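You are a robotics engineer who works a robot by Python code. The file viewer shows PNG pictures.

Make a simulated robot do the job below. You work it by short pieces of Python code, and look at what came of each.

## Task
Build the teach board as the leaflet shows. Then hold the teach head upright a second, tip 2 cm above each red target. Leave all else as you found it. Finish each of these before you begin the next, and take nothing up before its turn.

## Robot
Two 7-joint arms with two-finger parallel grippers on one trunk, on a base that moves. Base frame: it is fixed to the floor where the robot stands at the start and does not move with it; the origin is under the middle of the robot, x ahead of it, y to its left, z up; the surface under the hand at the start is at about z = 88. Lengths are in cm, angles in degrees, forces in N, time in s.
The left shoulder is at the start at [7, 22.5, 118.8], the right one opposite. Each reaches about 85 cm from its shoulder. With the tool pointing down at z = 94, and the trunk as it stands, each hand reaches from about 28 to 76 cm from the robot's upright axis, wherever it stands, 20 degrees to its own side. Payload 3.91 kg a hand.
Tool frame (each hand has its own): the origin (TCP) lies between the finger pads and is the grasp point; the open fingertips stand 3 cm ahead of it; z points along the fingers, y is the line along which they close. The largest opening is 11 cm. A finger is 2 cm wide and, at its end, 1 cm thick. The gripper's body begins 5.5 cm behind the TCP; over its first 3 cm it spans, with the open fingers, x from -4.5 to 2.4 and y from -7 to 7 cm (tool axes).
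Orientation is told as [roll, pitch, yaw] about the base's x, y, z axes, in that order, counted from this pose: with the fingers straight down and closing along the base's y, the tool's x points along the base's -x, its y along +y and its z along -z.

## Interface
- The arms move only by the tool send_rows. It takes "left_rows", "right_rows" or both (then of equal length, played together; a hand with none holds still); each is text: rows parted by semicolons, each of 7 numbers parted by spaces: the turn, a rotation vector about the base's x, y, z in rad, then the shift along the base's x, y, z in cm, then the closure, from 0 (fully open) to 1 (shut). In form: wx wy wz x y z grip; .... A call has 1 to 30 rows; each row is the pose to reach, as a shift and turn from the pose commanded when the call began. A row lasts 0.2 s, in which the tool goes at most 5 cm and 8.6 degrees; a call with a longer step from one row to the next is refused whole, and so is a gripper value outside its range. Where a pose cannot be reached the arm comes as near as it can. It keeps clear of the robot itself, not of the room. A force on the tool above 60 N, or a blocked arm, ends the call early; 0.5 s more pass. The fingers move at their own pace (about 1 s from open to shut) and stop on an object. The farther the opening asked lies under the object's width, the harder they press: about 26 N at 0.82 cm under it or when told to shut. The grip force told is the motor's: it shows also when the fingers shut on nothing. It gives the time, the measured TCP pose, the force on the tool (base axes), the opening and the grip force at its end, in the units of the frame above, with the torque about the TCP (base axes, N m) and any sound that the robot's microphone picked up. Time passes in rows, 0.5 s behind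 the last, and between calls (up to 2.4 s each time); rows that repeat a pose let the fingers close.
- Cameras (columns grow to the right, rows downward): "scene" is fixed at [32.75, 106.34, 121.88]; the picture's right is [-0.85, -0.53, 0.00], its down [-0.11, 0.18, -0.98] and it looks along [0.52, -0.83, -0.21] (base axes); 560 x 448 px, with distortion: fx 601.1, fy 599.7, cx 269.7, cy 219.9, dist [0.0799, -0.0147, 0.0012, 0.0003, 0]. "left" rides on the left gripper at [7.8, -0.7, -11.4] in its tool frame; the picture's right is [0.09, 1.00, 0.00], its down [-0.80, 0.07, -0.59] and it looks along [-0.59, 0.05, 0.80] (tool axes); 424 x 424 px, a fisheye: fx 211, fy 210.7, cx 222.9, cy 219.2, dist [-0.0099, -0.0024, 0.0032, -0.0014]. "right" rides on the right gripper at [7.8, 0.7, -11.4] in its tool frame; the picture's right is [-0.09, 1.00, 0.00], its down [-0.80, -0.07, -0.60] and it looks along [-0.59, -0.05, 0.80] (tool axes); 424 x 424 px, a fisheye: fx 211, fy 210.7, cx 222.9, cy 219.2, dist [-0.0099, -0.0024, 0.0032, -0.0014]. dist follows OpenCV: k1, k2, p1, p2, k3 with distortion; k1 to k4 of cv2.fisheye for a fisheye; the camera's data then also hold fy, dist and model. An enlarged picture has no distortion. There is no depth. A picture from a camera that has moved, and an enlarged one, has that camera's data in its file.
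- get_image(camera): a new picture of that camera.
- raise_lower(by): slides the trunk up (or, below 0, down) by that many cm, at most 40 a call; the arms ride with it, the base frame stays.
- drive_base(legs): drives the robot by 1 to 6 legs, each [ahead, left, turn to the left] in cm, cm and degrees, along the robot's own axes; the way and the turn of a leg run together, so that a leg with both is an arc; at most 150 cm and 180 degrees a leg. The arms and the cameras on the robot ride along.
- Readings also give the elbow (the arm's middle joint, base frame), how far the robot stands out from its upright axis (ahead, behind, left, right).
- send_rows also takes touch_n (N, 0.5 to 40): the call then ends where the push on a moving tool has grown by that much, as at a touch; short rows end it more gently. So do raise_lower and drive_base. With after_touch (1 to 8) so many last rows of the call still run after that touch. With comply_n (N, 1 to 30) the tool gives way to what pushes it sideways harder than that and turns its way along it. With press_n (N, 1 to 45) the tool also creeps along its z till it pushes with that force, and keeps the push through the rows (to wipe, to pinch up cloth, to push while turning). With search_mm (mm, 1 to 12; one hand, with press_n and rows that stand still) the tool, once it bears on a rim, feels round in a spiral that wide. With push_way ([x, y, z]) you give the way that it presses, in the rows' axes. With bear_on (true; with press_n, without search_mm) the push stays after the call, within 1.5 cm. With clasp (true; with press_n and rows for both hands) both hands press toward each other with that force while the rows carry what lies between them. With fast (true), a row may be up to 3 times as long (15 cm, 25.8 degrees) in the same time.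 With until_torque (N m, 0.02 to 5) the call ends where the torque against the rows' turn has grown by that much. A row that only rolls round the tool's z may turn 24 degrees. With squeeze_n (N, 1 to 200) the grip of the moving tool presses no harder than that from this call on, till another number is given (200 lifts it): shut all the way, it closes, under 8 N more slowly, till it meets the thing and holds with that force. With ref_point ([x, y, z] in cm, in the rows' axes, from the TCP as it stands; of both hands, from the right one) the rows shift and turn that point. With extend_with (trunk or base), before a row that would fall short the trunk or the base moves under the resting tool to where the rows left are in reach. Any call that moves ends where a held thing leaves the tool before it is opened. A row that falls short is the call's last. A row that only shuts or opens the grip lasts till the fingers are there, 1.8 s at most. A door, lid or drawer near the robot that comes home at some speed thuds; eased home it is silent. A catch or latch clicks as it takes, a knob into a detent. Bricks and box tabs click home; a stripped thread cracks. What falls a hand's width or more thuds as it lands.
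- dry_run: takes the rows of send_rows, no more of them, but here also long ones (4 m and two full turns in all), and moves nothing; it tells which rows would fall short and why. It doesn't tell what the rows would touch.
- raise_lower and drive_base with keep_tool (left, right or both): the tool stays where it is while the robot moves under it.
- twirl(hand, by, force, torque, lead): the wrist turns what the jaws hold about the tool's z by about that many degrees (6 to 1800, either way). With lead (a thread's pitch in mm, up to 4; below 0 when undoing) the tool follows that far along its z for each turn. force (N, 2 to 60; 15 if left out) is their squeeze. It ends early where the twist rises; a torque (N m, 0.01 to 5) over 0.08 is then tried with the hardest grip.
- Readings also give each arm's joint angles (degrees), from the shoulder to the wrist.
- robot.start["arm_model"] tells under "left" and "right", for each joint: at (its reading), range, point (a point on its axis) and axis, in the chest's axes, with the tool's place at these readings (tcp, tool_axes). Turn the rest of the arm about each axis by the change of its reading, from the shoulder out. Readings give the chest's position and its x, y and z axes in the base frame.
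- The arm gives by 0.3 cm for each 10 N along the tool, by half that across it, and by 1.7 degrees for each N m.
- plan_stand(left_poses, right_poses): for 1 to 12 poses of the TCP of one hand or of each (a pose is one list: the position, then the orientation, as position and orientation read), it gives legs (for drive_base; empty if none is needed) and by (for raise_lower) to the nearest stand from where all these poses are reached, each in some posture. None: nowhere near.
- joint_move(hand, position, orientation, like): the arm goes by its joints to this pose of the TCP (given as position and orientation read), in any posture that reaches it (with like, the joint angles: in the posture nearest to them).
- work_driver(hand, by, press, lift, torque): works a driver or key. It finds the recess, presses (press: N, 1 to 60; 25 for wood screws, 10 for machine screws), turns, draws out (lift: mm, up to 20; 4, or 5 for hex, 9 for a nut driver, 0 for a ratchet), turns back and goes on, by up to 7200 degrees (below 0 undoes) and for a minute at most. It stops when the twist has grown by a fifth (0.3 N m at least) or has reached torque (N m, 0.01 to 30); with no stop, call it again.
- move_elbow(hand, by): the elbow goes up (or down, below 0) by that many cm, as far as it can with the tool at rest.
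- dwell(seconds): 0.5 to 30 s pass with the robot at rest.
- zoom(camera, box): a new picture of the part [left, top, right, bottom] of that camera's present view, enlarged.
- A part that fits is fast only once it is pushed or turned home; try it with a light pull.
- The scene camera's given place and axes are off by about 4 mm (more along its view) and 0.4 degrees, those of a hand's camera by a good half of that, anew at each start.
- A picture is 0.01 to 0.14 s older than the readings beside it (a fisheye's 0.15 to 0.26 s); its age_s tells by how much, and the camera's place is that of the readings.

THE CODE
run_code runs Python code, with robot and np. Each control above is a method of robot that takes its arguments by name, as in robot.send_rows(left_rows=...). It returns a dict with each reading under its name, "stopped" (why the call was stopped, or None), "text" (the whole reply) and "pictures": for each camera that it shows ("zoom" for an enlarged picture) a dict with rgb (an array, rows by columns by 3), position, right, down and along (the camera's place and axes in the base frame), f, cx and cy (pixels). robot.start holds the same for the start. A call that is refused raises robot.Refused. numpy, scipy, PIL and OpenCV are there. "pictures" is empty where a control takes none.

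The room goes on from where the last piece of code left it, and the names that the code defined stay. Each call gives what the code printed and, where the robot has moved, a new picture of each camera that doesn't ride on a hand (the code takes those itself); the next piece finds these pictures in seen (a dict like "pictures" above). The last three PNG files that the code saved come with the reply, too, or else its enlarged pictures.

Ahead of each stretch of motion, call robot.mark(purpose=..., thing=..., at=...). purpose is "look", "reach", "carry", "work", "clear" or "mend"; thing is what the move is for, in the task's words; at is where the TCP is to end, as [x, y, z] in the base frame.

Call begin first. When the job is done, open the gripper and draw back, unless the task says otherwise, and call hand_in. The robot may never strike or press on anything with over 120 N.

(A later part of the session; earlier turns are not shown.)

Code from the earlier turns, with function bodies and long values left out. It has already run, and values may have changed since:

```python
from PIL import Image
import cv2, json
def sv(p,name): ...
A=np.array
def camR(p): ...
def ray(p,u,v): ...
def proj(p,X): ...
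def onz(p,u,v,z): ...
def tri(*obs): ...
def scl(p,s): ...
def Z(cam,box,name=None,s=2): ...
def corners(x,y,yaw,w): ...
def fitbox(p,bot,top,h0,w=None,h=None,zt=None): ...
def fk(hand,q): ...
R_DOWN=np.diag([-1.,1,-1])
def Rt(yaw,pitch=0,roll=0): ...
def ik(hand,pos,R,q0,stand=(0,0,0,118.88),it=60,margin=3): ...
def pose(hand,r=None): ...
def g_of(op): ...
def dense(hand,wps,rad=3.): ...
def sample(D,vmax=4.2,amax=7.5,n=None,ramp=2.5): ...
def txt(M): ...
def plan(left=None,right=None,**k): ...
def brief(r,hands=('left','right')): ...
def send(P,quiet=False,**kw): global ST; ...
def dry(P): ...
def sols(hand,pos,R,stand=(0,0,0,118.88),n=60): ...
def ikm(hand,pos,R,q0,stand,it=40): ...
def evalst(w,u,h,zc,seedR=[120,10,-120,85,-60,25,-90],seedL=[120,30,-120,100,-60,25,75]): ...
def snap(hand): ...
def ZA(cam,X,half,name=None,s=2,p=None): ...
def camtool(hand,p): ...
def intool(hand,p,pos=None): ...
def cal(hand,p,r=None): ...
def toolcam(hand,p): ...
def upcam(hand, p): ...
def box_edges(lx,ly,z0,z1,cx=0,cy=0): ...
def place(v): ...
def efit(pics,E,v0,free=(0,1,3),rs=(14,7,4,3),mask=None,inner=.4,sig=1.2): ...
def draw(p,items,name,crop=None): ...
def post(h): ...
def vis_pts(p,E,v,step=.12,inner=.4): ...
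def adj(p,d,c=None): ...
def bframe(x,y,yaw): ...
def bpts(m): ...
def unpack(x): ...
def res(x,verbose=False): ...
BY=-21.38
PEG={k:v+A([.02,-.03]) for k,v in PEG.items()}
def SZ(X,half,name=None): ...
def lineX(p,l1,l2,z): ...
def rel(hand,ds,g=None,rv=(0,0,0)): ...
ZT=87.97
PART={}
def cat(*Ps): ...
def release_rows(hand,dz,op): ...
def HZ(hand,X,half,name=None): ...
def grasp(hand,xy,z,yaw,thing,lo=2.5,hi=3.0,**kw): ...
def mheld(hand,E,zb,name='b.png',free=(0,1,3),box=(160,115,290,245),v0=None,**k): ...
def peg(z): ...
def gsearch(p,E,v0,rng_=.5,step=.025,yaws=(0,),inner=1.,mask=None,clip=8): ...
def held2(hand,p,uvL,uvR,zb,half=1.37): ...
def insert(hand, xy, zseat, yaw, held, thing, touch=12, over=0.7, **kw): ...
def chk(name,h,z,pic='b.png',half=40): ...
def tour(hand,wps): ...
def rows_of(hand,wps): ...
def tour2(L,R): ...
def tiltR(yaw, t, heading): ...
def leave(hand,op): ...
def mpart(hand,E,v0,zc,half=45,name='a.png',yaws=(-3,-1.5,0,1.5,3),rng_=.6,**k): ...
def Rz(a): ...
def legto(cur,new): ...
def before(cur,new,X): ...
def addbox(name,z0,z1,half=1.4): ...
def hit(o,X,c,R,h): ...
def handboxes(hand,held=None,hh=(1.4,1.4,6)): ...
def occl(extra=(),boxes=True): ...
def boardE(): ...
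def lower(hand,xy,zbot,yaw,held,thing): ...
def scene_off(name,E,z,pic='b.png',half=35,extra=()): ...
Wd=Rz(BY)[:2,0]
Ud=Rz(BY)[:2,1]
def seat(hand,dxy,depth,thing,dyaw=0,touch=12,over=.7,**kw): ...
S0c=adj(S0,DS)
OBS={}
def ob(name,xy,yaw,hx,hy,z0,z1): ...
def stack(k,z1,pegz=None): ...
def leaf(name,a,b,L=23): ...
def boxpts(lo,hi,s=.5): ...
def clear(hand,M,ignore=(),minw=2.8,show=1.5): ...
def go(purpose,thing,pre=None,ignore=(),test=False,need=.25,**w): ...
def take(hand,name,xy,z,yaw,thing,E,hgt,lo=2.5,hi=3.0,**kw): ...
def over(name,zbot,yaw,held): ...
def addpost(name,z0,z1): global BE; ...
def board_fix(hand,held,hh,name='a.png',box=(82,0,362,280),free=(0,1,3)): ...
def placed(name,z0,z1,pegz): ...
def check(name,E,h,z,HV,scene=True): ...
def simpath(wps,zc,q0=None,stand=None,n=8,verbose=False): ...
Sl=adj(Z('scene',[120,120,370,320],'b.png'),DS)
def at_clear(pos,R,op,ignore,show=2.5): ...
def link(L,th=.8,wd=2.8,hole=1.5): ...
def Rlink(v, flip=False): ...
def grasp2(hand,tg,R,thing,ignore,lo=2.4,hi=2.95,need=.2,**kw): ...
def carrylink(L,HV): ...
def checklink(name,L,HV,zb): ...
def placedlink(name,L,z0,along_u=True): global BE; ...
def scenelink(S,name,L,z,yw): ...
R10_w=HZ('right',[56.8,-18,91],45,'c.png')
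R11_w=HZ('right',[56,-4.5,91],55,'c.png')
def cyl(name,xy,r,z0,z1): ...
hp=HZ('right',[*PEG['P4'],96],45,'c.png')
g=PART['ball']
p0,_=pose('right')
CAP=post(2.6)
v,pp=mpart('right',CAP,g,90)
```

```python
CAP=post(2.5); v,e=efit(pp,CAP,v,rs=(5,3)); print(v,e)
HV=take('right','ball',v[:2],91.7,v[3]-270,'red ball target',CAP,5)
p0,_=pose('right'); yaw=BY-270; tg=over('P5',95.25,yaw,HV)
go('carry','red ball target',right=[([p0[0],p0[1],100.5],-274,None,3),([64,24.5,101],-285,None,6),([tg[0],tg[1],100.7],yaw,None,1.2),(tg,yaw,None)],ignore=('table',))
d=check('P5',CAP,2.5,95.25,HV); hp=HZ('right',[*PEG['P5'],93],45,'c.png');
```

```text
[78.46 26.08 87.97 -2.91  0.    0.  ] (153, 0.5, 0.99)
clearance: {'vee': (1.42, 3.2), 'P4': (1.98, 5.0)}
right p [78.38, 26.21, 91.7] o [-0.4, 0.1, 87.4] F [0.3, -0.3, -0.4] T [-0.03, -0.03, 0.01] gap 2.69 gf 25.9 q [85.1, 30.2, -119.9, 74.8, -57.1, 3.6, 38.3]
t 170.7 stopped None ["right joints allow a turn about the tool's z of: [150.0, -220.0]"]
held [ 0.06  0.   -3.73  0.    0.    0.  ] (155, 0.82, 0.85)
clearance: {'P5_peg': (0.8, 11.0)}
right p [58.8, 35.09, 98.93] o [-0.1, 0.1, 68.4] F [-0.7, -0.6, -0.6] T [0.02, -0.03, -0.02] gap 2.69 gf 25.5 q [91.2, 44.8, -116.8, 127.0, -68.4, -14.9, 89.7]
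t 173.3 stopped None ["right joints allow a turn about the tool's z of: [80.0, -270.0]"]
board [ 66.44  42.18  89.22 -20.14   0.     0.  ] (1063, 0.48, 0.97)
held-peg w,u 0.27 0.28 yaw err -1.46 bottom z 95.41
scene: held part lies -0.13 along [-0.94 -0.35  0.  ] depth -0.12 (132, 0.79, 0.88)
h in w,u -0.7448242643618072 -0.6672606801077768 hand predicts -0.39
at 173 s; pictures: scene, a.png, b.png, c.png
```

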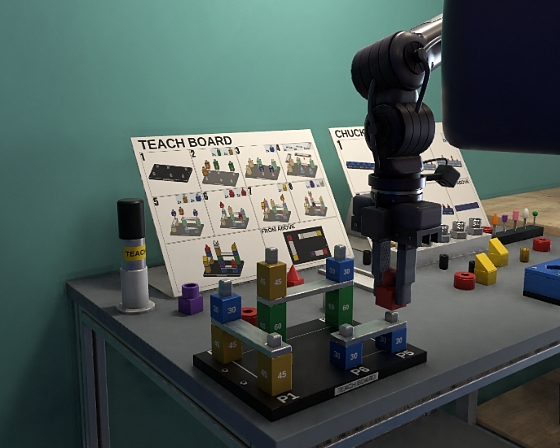

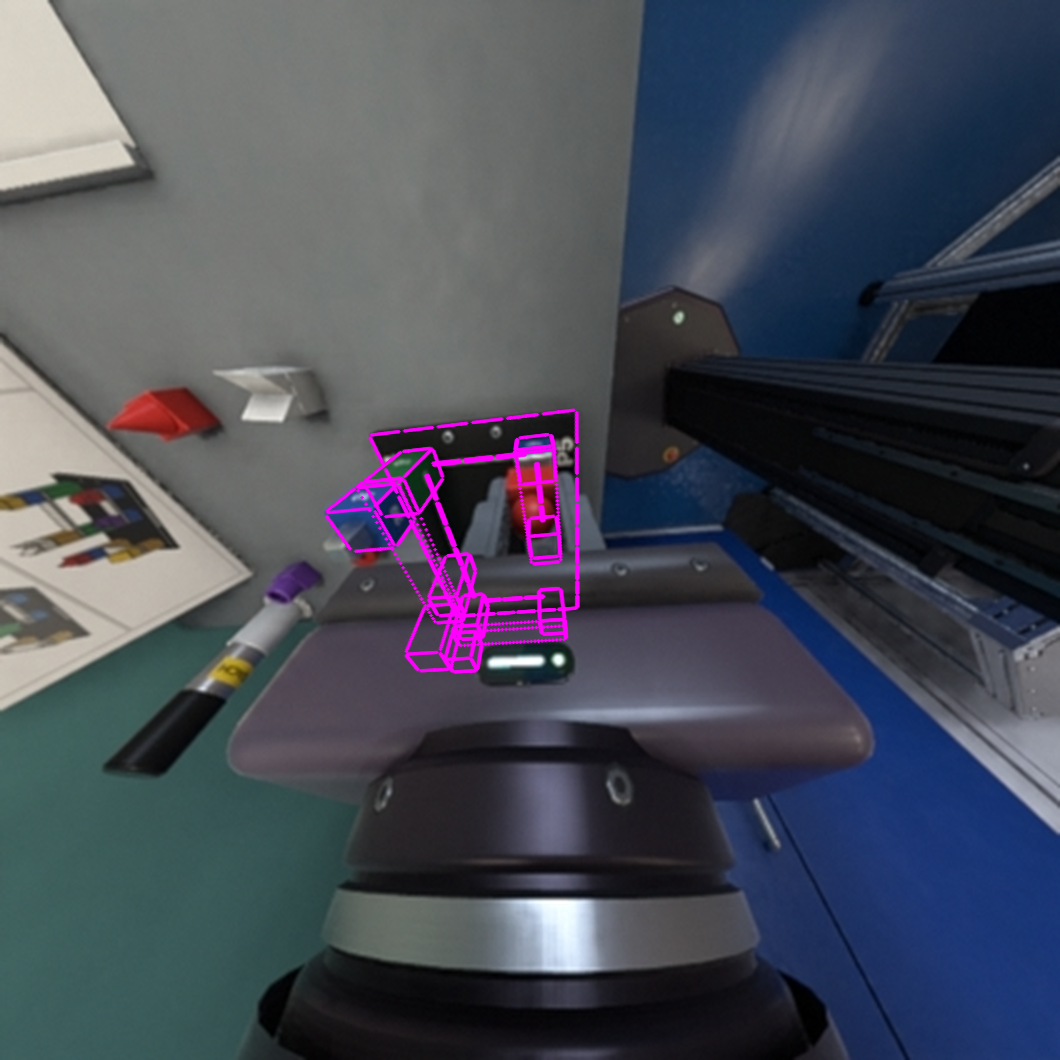

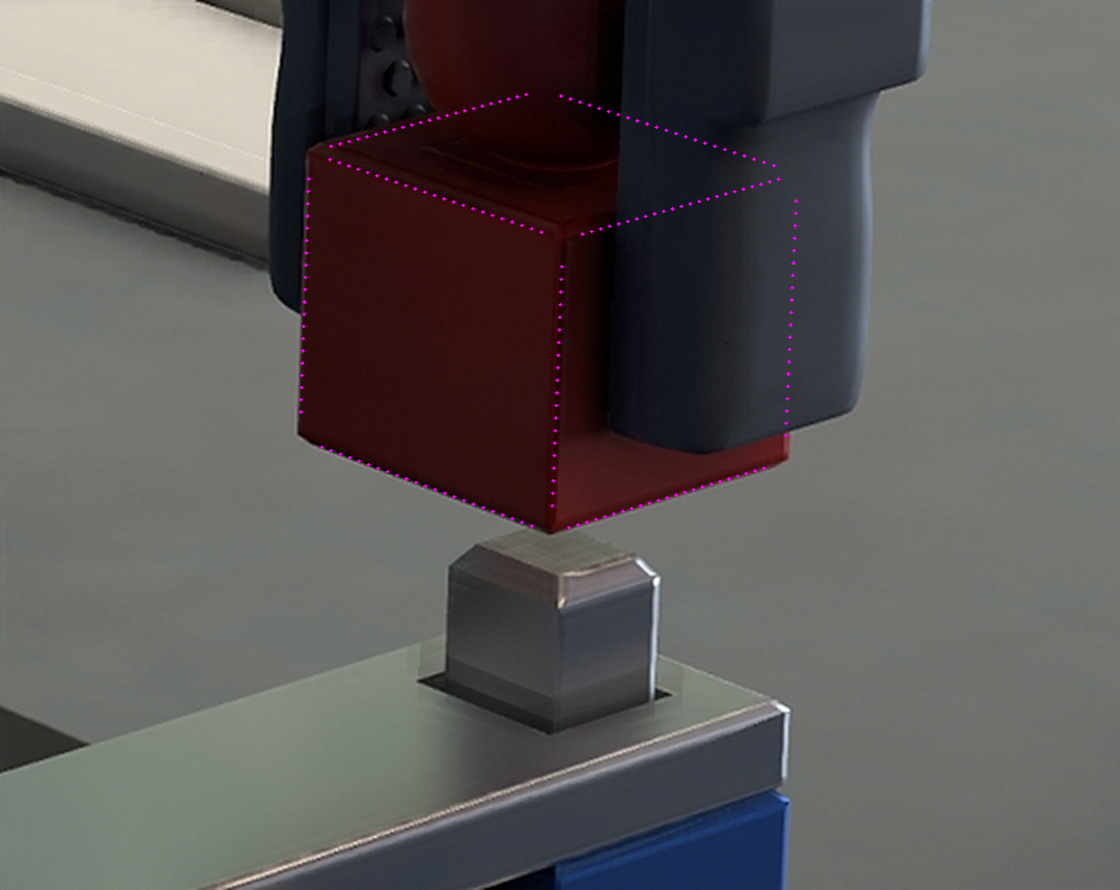

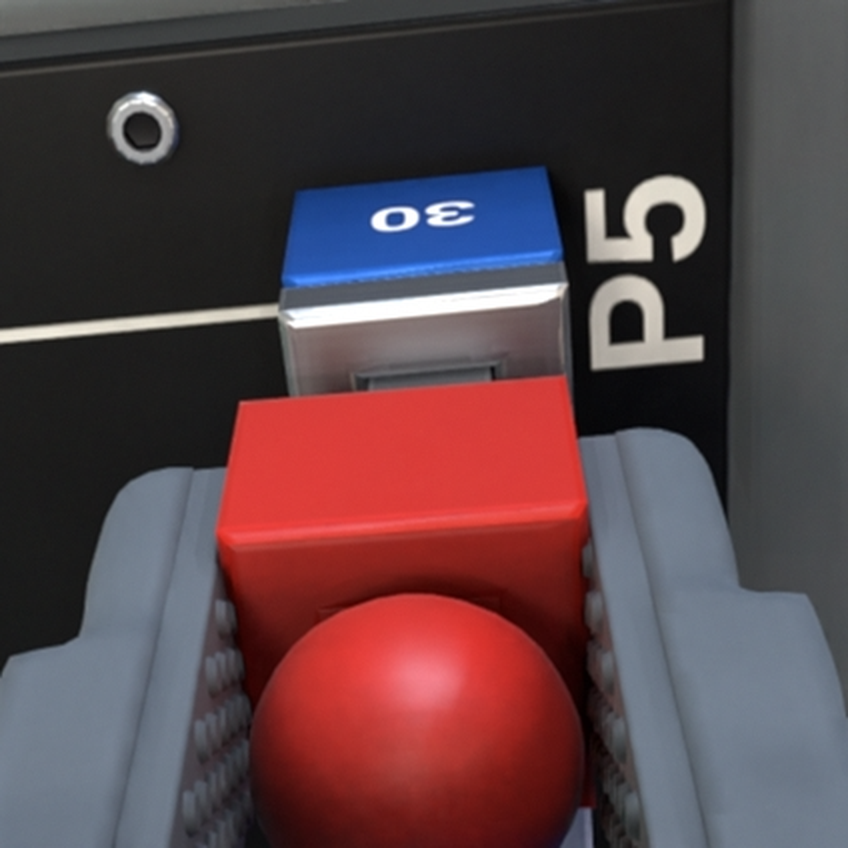

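```python
def direct(hp,HV,hL,hR,pL,pR,dz,half=1.38):
    hb,L=held2('right',hp,hL,hR,HV[2]); po,L3=held2('right',hp,pL,pR,HV[2]-dz,half=half)
    t,R=pose('right'); dd=(R@R_DOWN)@np.r_[(hb[:2]-po[:2]),0]; print('widths %.2f %.2f'%(L,L3),'direct w,u %.2f %.2f'%(dd[:2]@Wd,dd[:2]@Ud),'yaw %.1f'%(hb[3]-po[3])); return dd[:2]@Wd,dd[:2]@Ud
direct(hp,HV,(239,402),(564,376),(281,287),(563,261),95.25-92.43+.1)
direct(hp,HV,(239,402),(564,376),(296,191),(547,166),95.25-89.43)
print('scene direct',((297+789)/2-(449+660)/2-3)/125)
```

```text
widths 2.80 2.79 direct w,u 0.22 -0.04 yaw -0.5
widths 2.80 2.80 direct w,u 0.26 0.04 yaw -0.8
scene direct -0.116
at 173 s; pictures: none, as the robot has not moved
```

```python
seat('right',-.22*Wd+.06*Ud,2.05,'red ball target onto P5',dyaw=.4,touch=10)
chk('P5',2.5,93.2);
```

```text
right p [58.67, 35.19, 97.09] o [0.0, 0.3, 68.9] F [-1.8, -1.6, 0.1] T [-0.09, 0.04, 0.02] gap 2.69 gf 26.4 q [88.4, 43.7, -117.8, 124.7, -66.5, -17.2, 87.8]
t 175.3 stopped stopped in row 7 (right hand): the force on the tool changed by as much as was asked; the commanded pose now lies on the row's line, as far along as the tool got ["right joints allow a turn about the tool's z of: [90.0, -270.0]", "stopped in row 7 (right hand): the force on the tool changed by as much as was asked; the commanded pose now lies on the row's line, as far along as the tool got"]
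sank 1.84 of 2.05
scene: dz -0.04 dx 0.06 (150, 0.47, 0.96)
at 175 s; pictures: scene, b.png
```

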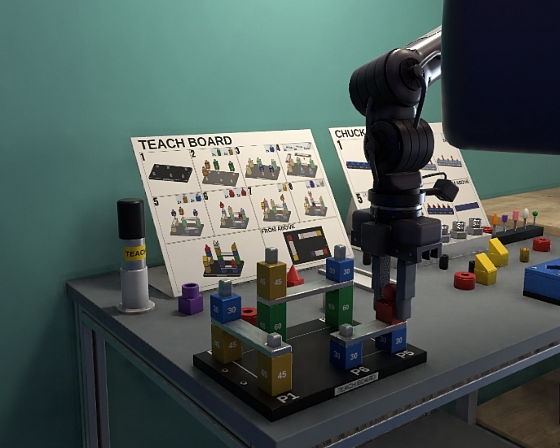

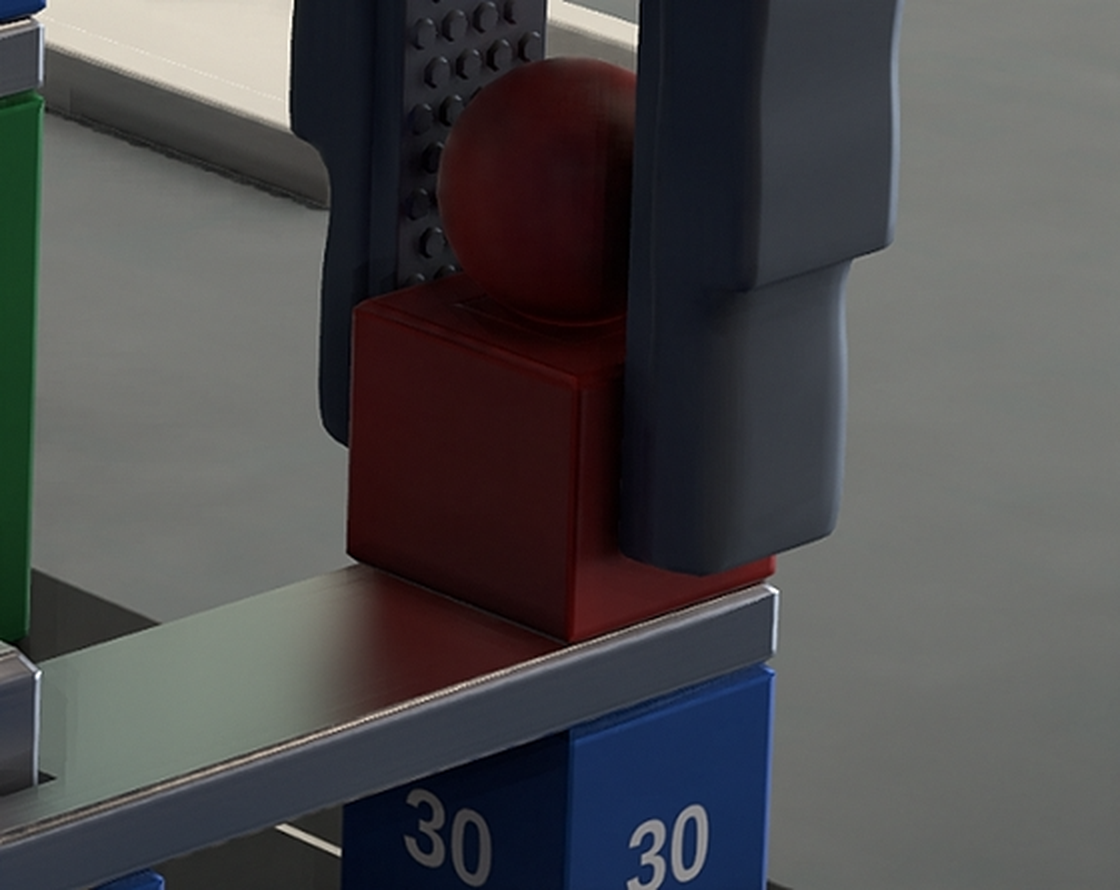

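```python
placed('P5',93.23,95.73,98.2)
g=PART['cone']; print(at_clear([g[0],g[1],91.7],g[3]-270,4.4,('cone','table')))
p0,_=pose('right')
go('reach','red cone target',pre=leave('right',4.5),right=[([p0[0],p0[1],102.8],-291.3,None,2),([66,22.5,102.8],-286,None,7),([g[0],g[1],99.3],g[3]-270,None)])
v,pp=mpart('right',CAP,g,90)
SB=SZ([*PEG['P5'],96.5],35,'b.png')
```

```text
{}
clearance: {'P5': (0.76, 2.2), 'P5_peg': (1.08, 3.5), 'L56': (1.14, 0.0)}
right p [83.08, 19.54, 99.19] o [0.0, -0.3, 81.1] F [0.4, 0.7, -0.1] T [0.02, 0.0, -0.03] gap 4.5 gf 0.0 q [92.2, 30.4, -118.9, 63.1, -65.3, 14.2, 33.0]
t 178.8 stopped None ["right joints allow a turn about the tool's z of: [150.0, -220.0]"]
fit [82.72 19.13 87.97 -8.37  0.    0.  ] (155, 0.61, 0.99)
at 179 s; pictures: scene, a.png, b.png
```

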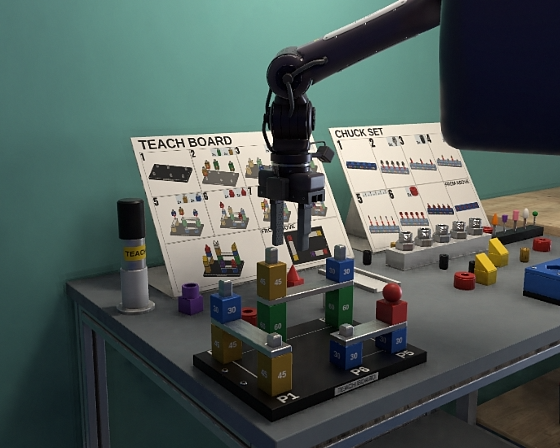

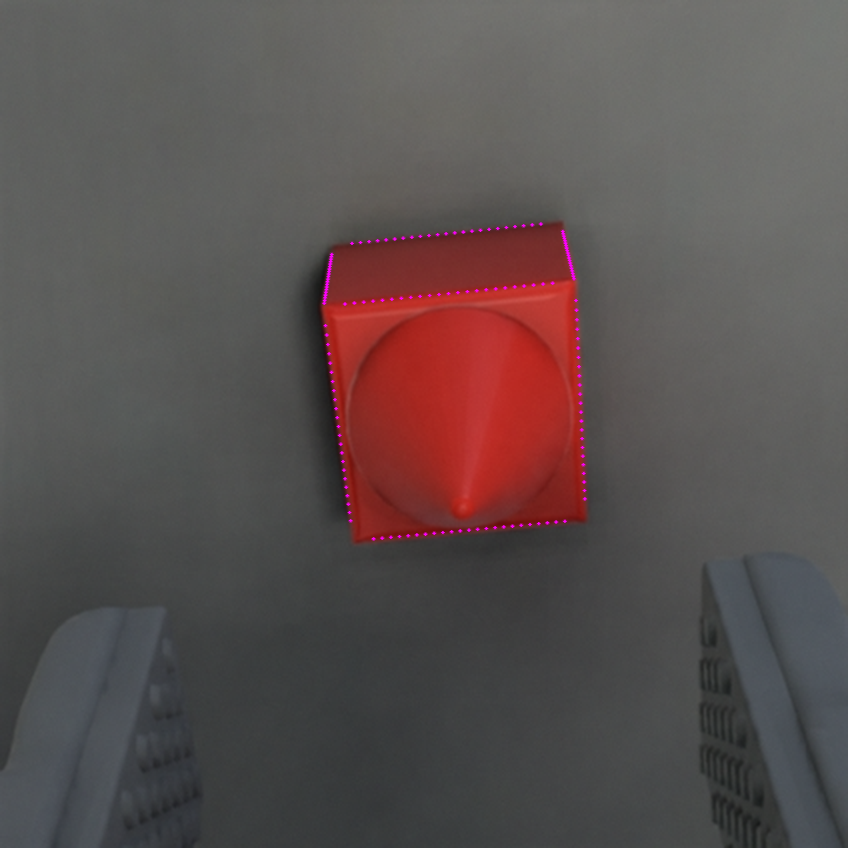

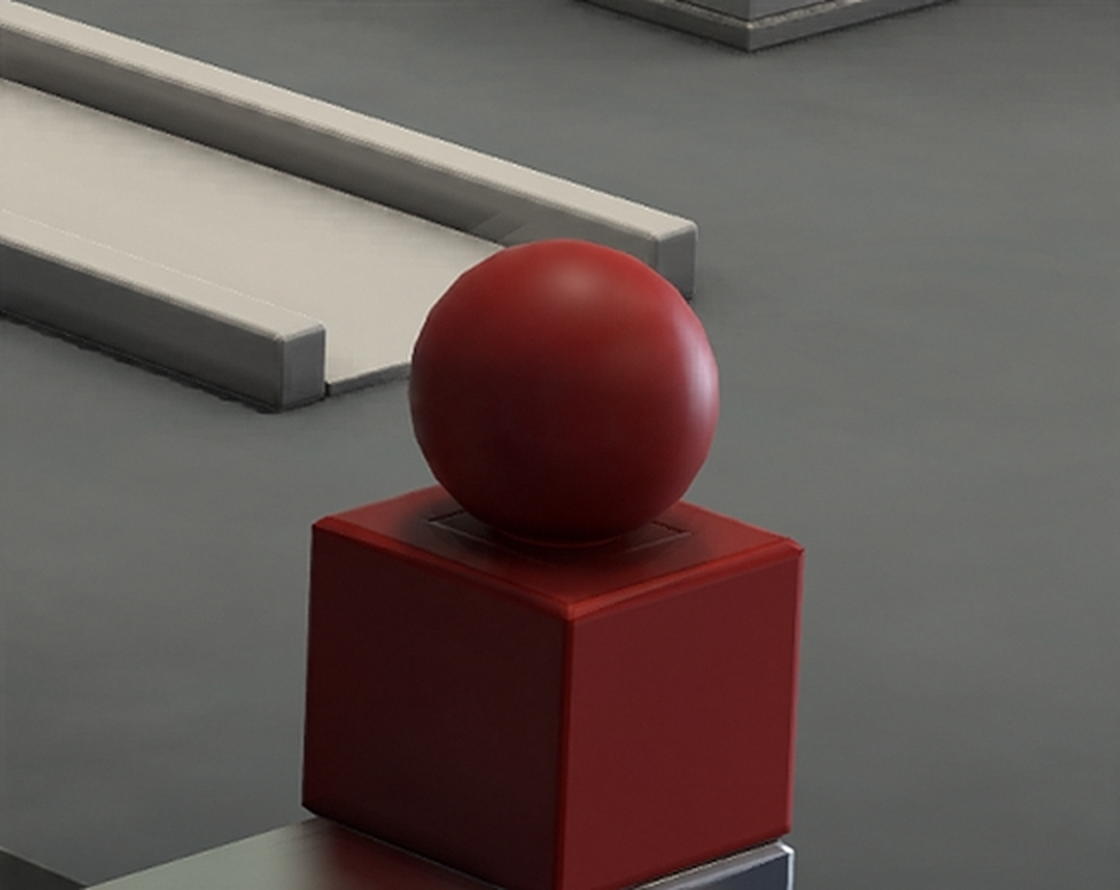

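```python
HV=take('right','cone',v[:2],91.7,v[3]-270,'red cone target',CAP,5.5)
p0,_=pose('right'); yaw=BY-270; tg=over('P2',100.55,yaw,HV)
go('carry','red cone target',right=[([p0[0],p0[1],99],-279,None,3),([81.5,44,105.6],-288,None,5),([tg[0],tg[1],105.6],yaw,None,1.2),(tg,yaw,None)],ignore=('table',))
hp=HZ('right',[*PEG['P2'],98],45,'c.png'); scene_off('P2',CAP,100.55,extra=handboxes('right')[:2])
```

```text
clearance: {}
right p [82.83, 19.43, 91.75] o [0.0, 0.0, 81.7] F [0.8, 0.2, 0.1] T [-0.01, -0.01, -0.01] gap 2.71 gf 26.2 q [83.0, 26.2, -120.0, 54.2, -58.6, 13.1, 30.6]
t 181.2 stopped None ["right joints allow a turn about the tool's z of: [160.0, -220.0]"]
held [-0.05  0.   -3.78  0.    0.    0.  ] (153, 0.75, 0.84)
clearance: {'P2_peg': (0.8, 13.0)}
right p [74.83, 49.37, 104.28] o [0.0, 0.1, 68.5] F [-0.5, -1.1, -1.0] T [-0.02, 0.02, 0.01] gap 2.71 gf 26.3 q [98.2, 7.7, -111.4, 89.5, -69.7, 8.1, 92.0]
t 184.4 stopped None ["right joints allow a turn about the tool's z of: [80.0, -290.0]"]
scene: held part lies -0.13 along [-0.8 -0.6  0. ] depth 0.13 (102, 0.48, 0.91)
at 184 s; pictures: scene, c.png, b.png
```

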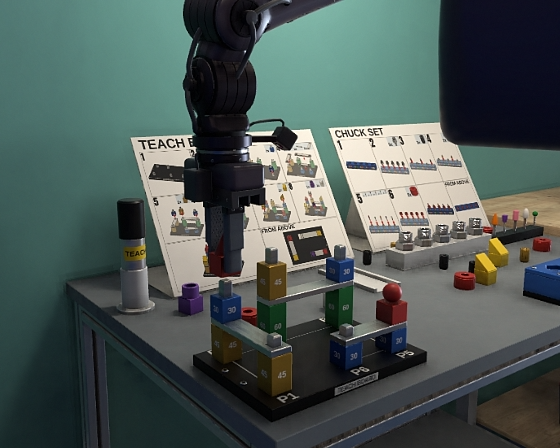

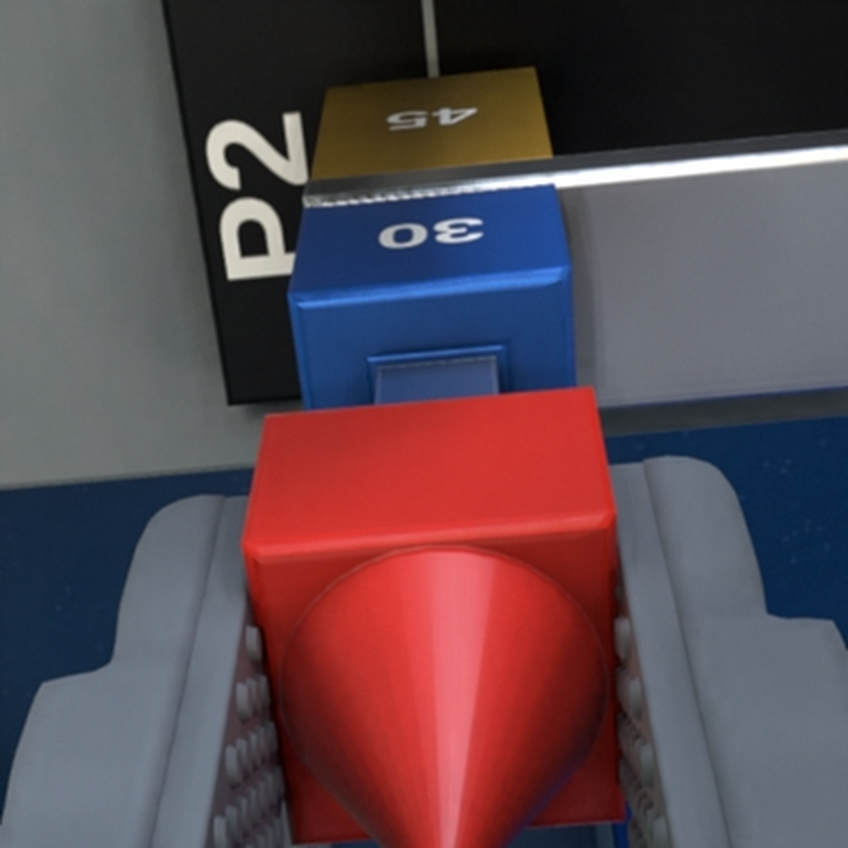

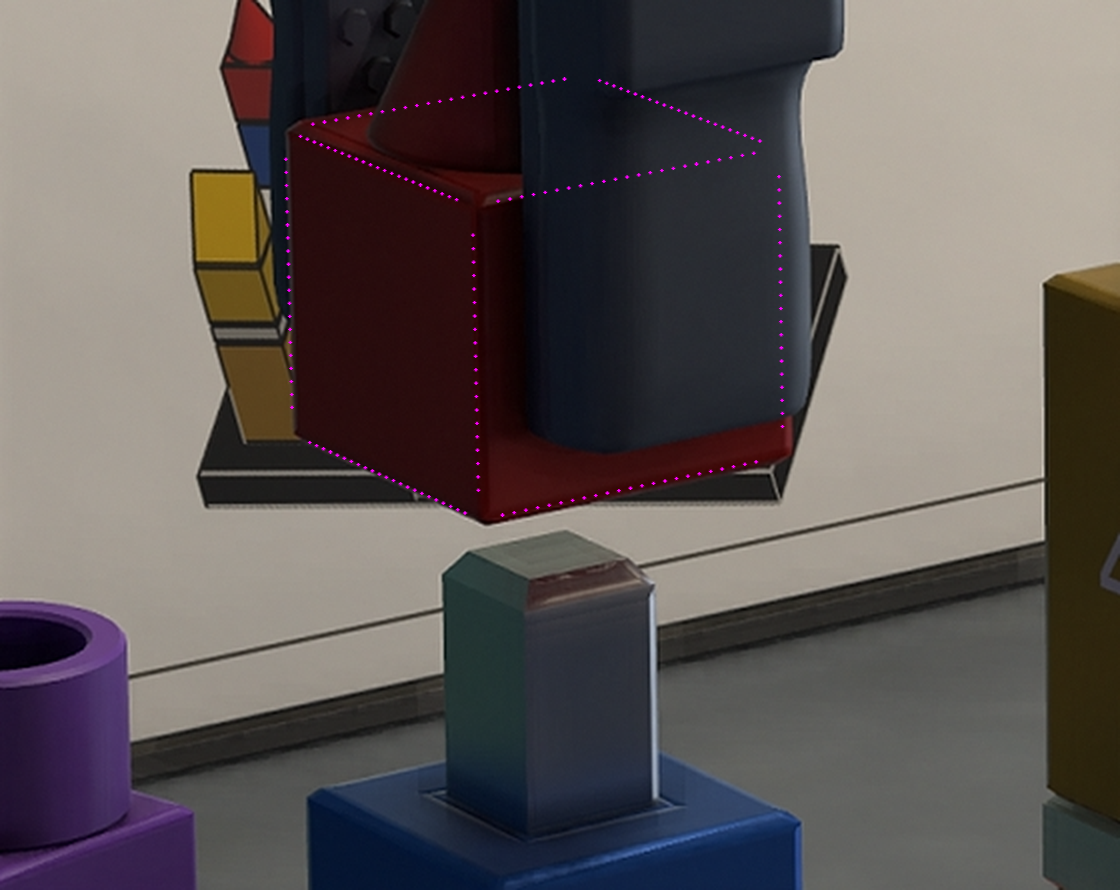

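```python
w_,u_=direct(hp,HV,(265,416),(593,387),(289,292),(570,265),100.58-97.73+.1)
def fuse(name,w_,u_,hs,lat='w'):
    d=PEG[name]-A(S0c['position'])[:2]; d/=np.linalg.norm(d); h=A([d[1],-d[0]]); hw,hu=h@Wd,h@Ud
    sw,su=(.03,.08) if lat=='w' else (.08,.03)
    M=A([[1/sw,0],[0,1/su],[hw/.03,hu/.03]]); x=np.linalg.lstsq(M,A([w_/sw,u_/su,hs/.03]),rcond=None)[0]
    print('hand predicts %.2f scene %.2f fused'%(hw*w_+hu*u_,hs),x); assert abs(hw*w_+hu*u_-hs)<.2; return -(x[0]*Wd+x[1]*Ud)
c=fuse('P2',w_,u_,-.035)
seat('right',c,2.85,'red cone target onto P2',touch=10)
chk('P2',2.5,97.7);
```

```text
widths 2.84 2.79 direct w,u 0.02 0.08 yaw -0.2
hand predicts -0.08 scene -0.04 fused [0.02 0.04]
right p [75.09, 49.46, 101.44] o [0.0, 0.2, 68.5] F [-0.3, -0.5, -1.1] T [-0.02, 0.04, 0.03] gap 2.71 gf 26.1 q [94.9, 6.6, -113.1, 87.1, -67.9, 5.9, 90.9]
t 186.7 stopped stopped in row 9 (right hand): the force on the tool changed by as much as was asked; the commanded pose now lies on the row's line, as far along as the tool got ["right joints allow a turn about the tool's z of: [90.0, -280.0]", "stopped in row 9 (right hand): the force on the tool changed by as much as was asked; the commanded pose now lies on the row's line, as far along as the tool got"]
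sank 2.84 of 2.85
scene: dz 0.01 dx -0.04 (156, 0.36, 0.92)
at 187 s; pictures: scene, b.png
```

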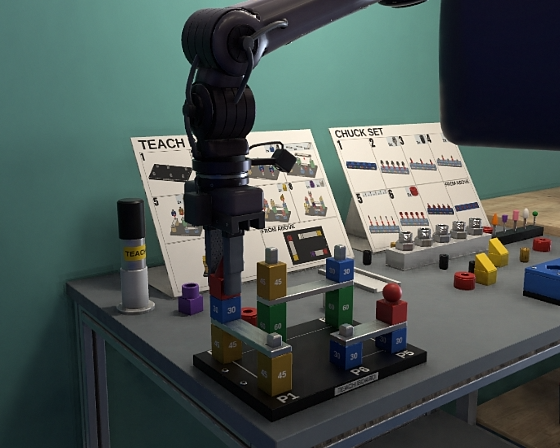

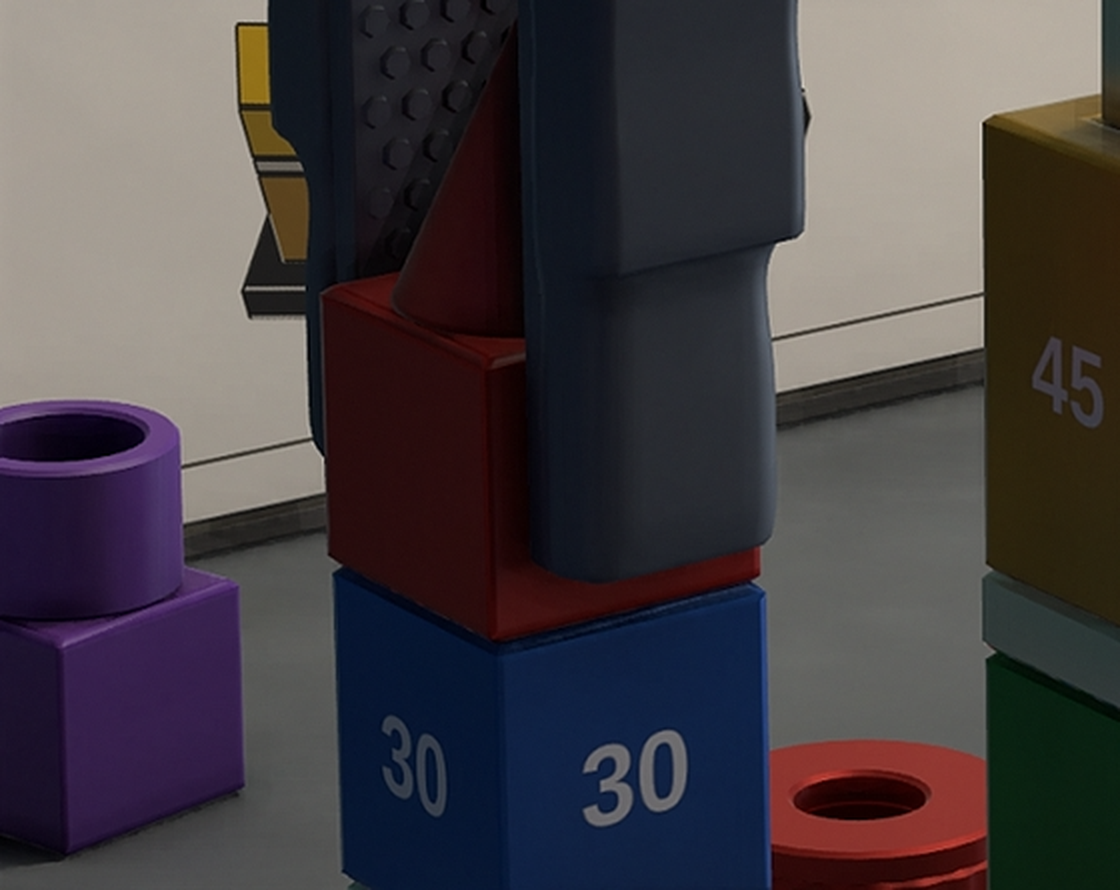

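```python
placed('P2',97.73,100.23,103.3)
def wedge(H=2.8,hb=2.5):
    E=[e for e in box_edges(2.8,2.8,0,hb) if e[4]!='top' or e[2]==(-1,0,0)]
    ns=A([-H,0,2.8]); ns=ns/np.linalg.norm(ns); t=hb+H
    E=[(e[0],e[1],e[2],tuple(ns),'top',.03) if e[4]=='top' else e for e in E]
    for s in (1,-1):
        E.append(((-1.4,1.4*s,hb),(1.4,1.4*s,t),tuple(ns),(0,s,0),'s',.03)); E.append(((1.4,1.4*s,hb),(1.4,1.4*s,t),(1,0,0),(0,s,0),'v',.03))
    E.append(((1.4,-1.4,t),(1.4,1.4,t),tuple(ns),(1,0,0),'r',.0)); return E
Sw=SZ([56.3,-10,90.5],40)
for H in (2.2,2.5,2.8):
    print(H,efit([Sw],wedge(H),[56.2,-4.6,ZT,-19.7],rs=(25,12,6,3)),efit([R11_w],wedge(H),[56.2,-4.6,ZT,-19.7],rs=(25,12,6,3)),efit([R10_w],wedge(H),[56.8,-18.1,ZT,-26],rs=(25,12,6,3)))
v1,_=efit([Sw],wedge(2.5),[56.2,-4.6,ZT,-19.7],rs=(25,12,6,3)); v2,_=efit([Sw],wedge(2.5),[56.8,-18.1,ZT,-26],rs=(25,12,6,3))
draw(Sw,[(wedge(2.5),v1),(wedge(2.5),v2)],'a.png')
# rectified leaflet, lower left panel, from the first zoom
c,Rb,h=OBS['leaflet']; gu,gv=np.meshgrid(np.linspace(20,0,1100),np.linspace(-3,-15,660)); X=c+gu.reshape(-1,1)*Rb[:,0]+gv.reshape(-1,1)*Rb[:,1]-.45*Rb[:,2]
uv=proj(Sl,X).astype(np.float32); Image.fromarray(cv2.remap(Sl['rgb'],uv[:,0].reshape(gu.shape),uv[:,1].reshape(gu.shape),cv2.INTER_CUBIC)).save('b.png')
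```

```text
2.2 (array([ 56.22,  -4.68,  87.97, -18.02,   0.  ,   0.  ]), (172, 0.35, 0.92)) (array([ 56.23,  -4.64,  87.97, -18.2 ,   0.  ,   0.  ]), (149, 0.19, 1.0)) (array([ 56.79, -18.09,  87.97, -20.53,   0.  ,   0.  ]), (241, 0.56, 0.85))
2.5 (array([ 56.22,  -4.7 ,  87.97, -18.48,   0.  ,   0.  ]), (213, 0.58, 0.8)) (array([ 56.26,  -4.65,  87.97, -18.38,   0.  ,   0.  ]), (169, 0.51, 0.97)) (array([ 56.79, -18.08,  87.97, -19.95,   0.  ,   0.  ]), (249, 0.63, 0.87))
2.8 (array([ 56.22,  -4.67,  87.97, -17.91,   0.  ,   0.  ]), (223, 0.47, 0.87)) (array([ 56.22,  -4.64,  87.97, -18.15,   0.  ,   0.  ]), (169, 0.42, 1.0)) (array([ 56.79, -18.1 ,  87.97, -19.5 ,   0.  ,   0.  ]), (257, 0.63, 0.91))
at 187 s; pictures: a.png, b.png
```

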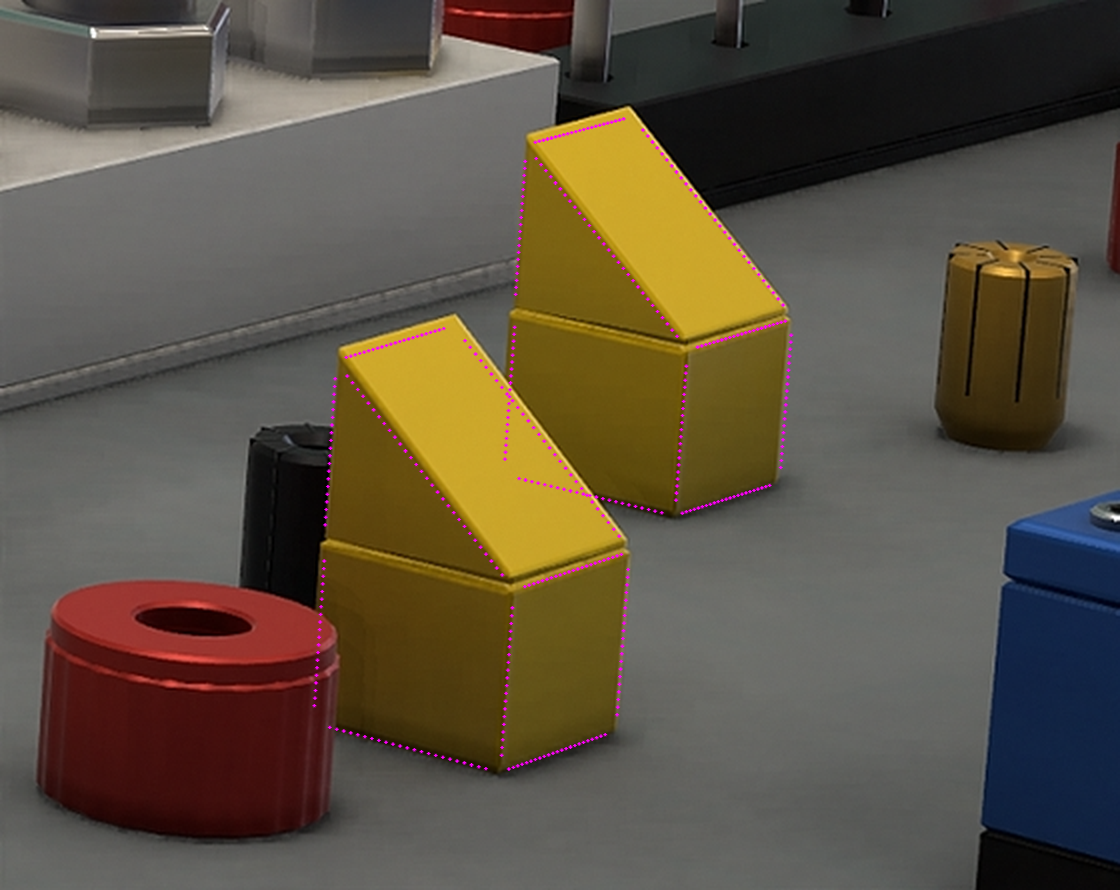

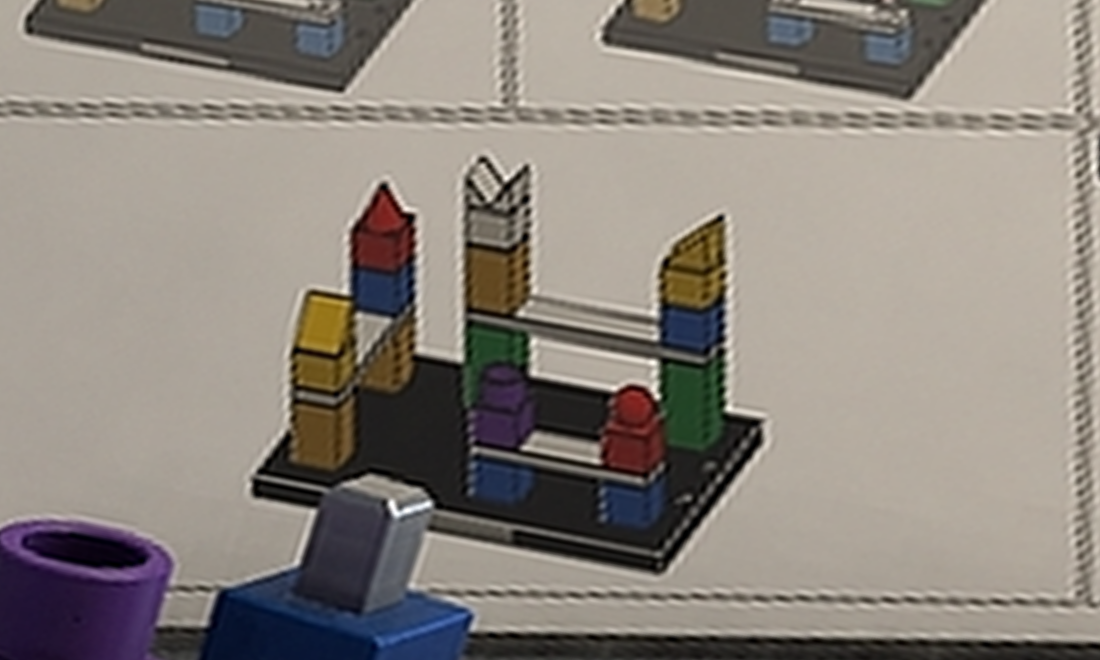

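```python
WG=wedge(2.6); PART['wedge1']=A([56.22,-4.66,ZT,-18.2,0,0]); PART['wedge2']=A([56.79,-18.1,ZT,-20,0,0])
for k in ('wedge1','wedge2'): ob(k,PART[k],PART[k][3],1.4,1.4,ZT,ZT+5.1)
g=PART['wedge1']; p0,_=pose('right')
go('reach','yellow wedge',pre=leave('right',4.3),right=[([p0[0],p0[1],107.6],-291.3,None,1.5),([67,26,107.4],-250,None,6),([g[0],g[1],99.3],g[3]-180,None)])
v,pp=mpart('right',WG,g,90.5)
SC=SZ([*PEG['P2'],101.5],35,'b.png')
```

```text
clearance: {'P2': (0.75, 2.2)}
right p [56.16, -4.71, 99.42] o [-0.3, -0.3, 162.1] F [-0.6, 0.4, -0.1] T [0.01, -0.04, 0.01] gap 4.3 gf 0.0 q [102.2, 86.1, -124.0, 85.2, -68.5, 2.9, -84.0]
t 192.0 stopped None ["right joints allow a turn about the tool's z of: [250.0, -90.0]"]
fit [ 56.29  -4.63  87.97 -18.48   0.     0.  ] (211, 0.61, 0.92)
at 192 s; pictures: scene, a.png, b.png
```

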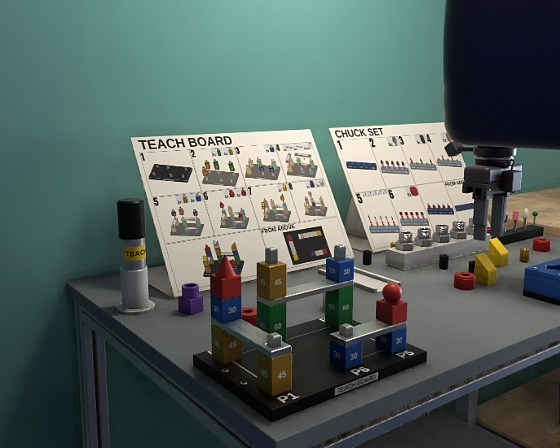

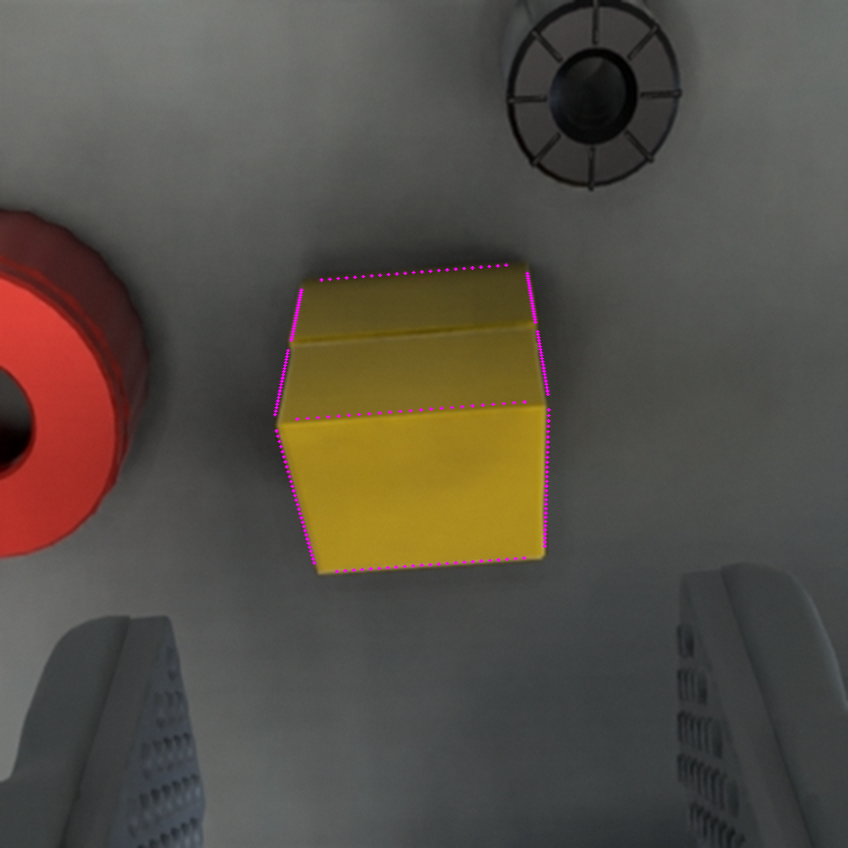

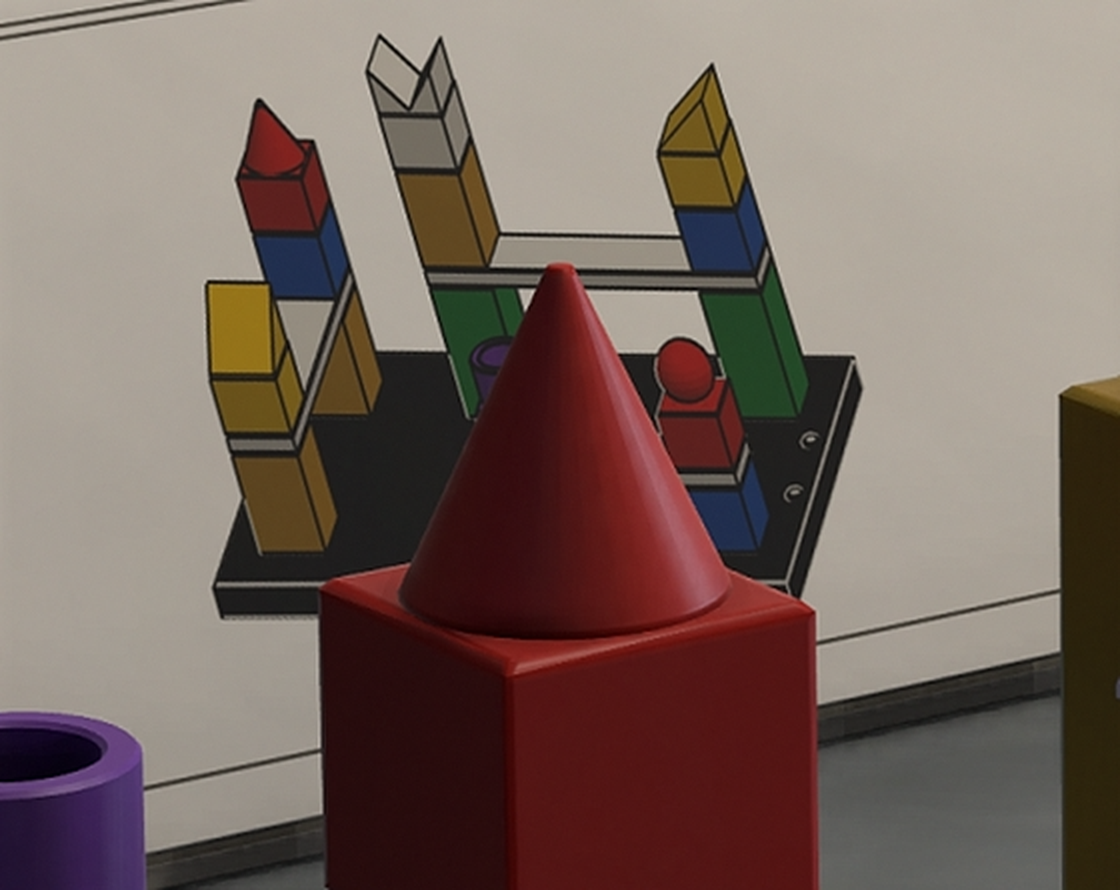

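```python
fl=lambda a:(-a[0],-a[1],a[2]); WGf=[(fl(e[0]),fl(e[1]),fl(e[2]),fl(e[3]))+tuple(e[4:]) for e in WG]
xy=v[:2]+.25*Rz(v[3])[:2,0]
HV=take('right','wedge1',xy,93.62,v[3]-180,'yellow wedge',WGf,5.1)
```

```text
clearance: {'capR_2': (0.26, 5.0), 'capR_3': (0.26, 5.0), 'capR_1': (0.41, 5.0), 'capR_4': (0.66, 5.0), 'capR_0': (1.04, 5.0), 'capR_5': (1.41, 5.0), 'collet0_0': (1.48, 4.5), 'collet0_5': (1.48, 4.5), 'collet0_4': (1.63, 4.5), 'collet0_1': (1.63, 5.0), 'collet0_2': (1.97, 5.0)}
right p [56.57, -4.59, 93.65] o [0.0, 0.0, 161.3] F [-0.1, 0.4, -0.2] T [0.0, -0.03, -0.01] gap 2.62 gf 25.6 q [92.6, 80.1, -127.0, 80.8, -56.0, 5.5, -80.2]
t 194.2 stopped None ["right joints allow a turn about the tool's z of: [250.0, -90.0]"]
held [ 0.23  0.   -5.68  0.    0.    0.  ] (211, 0.6, 0.88)
at 194 s; pictures: scene, c.png
```

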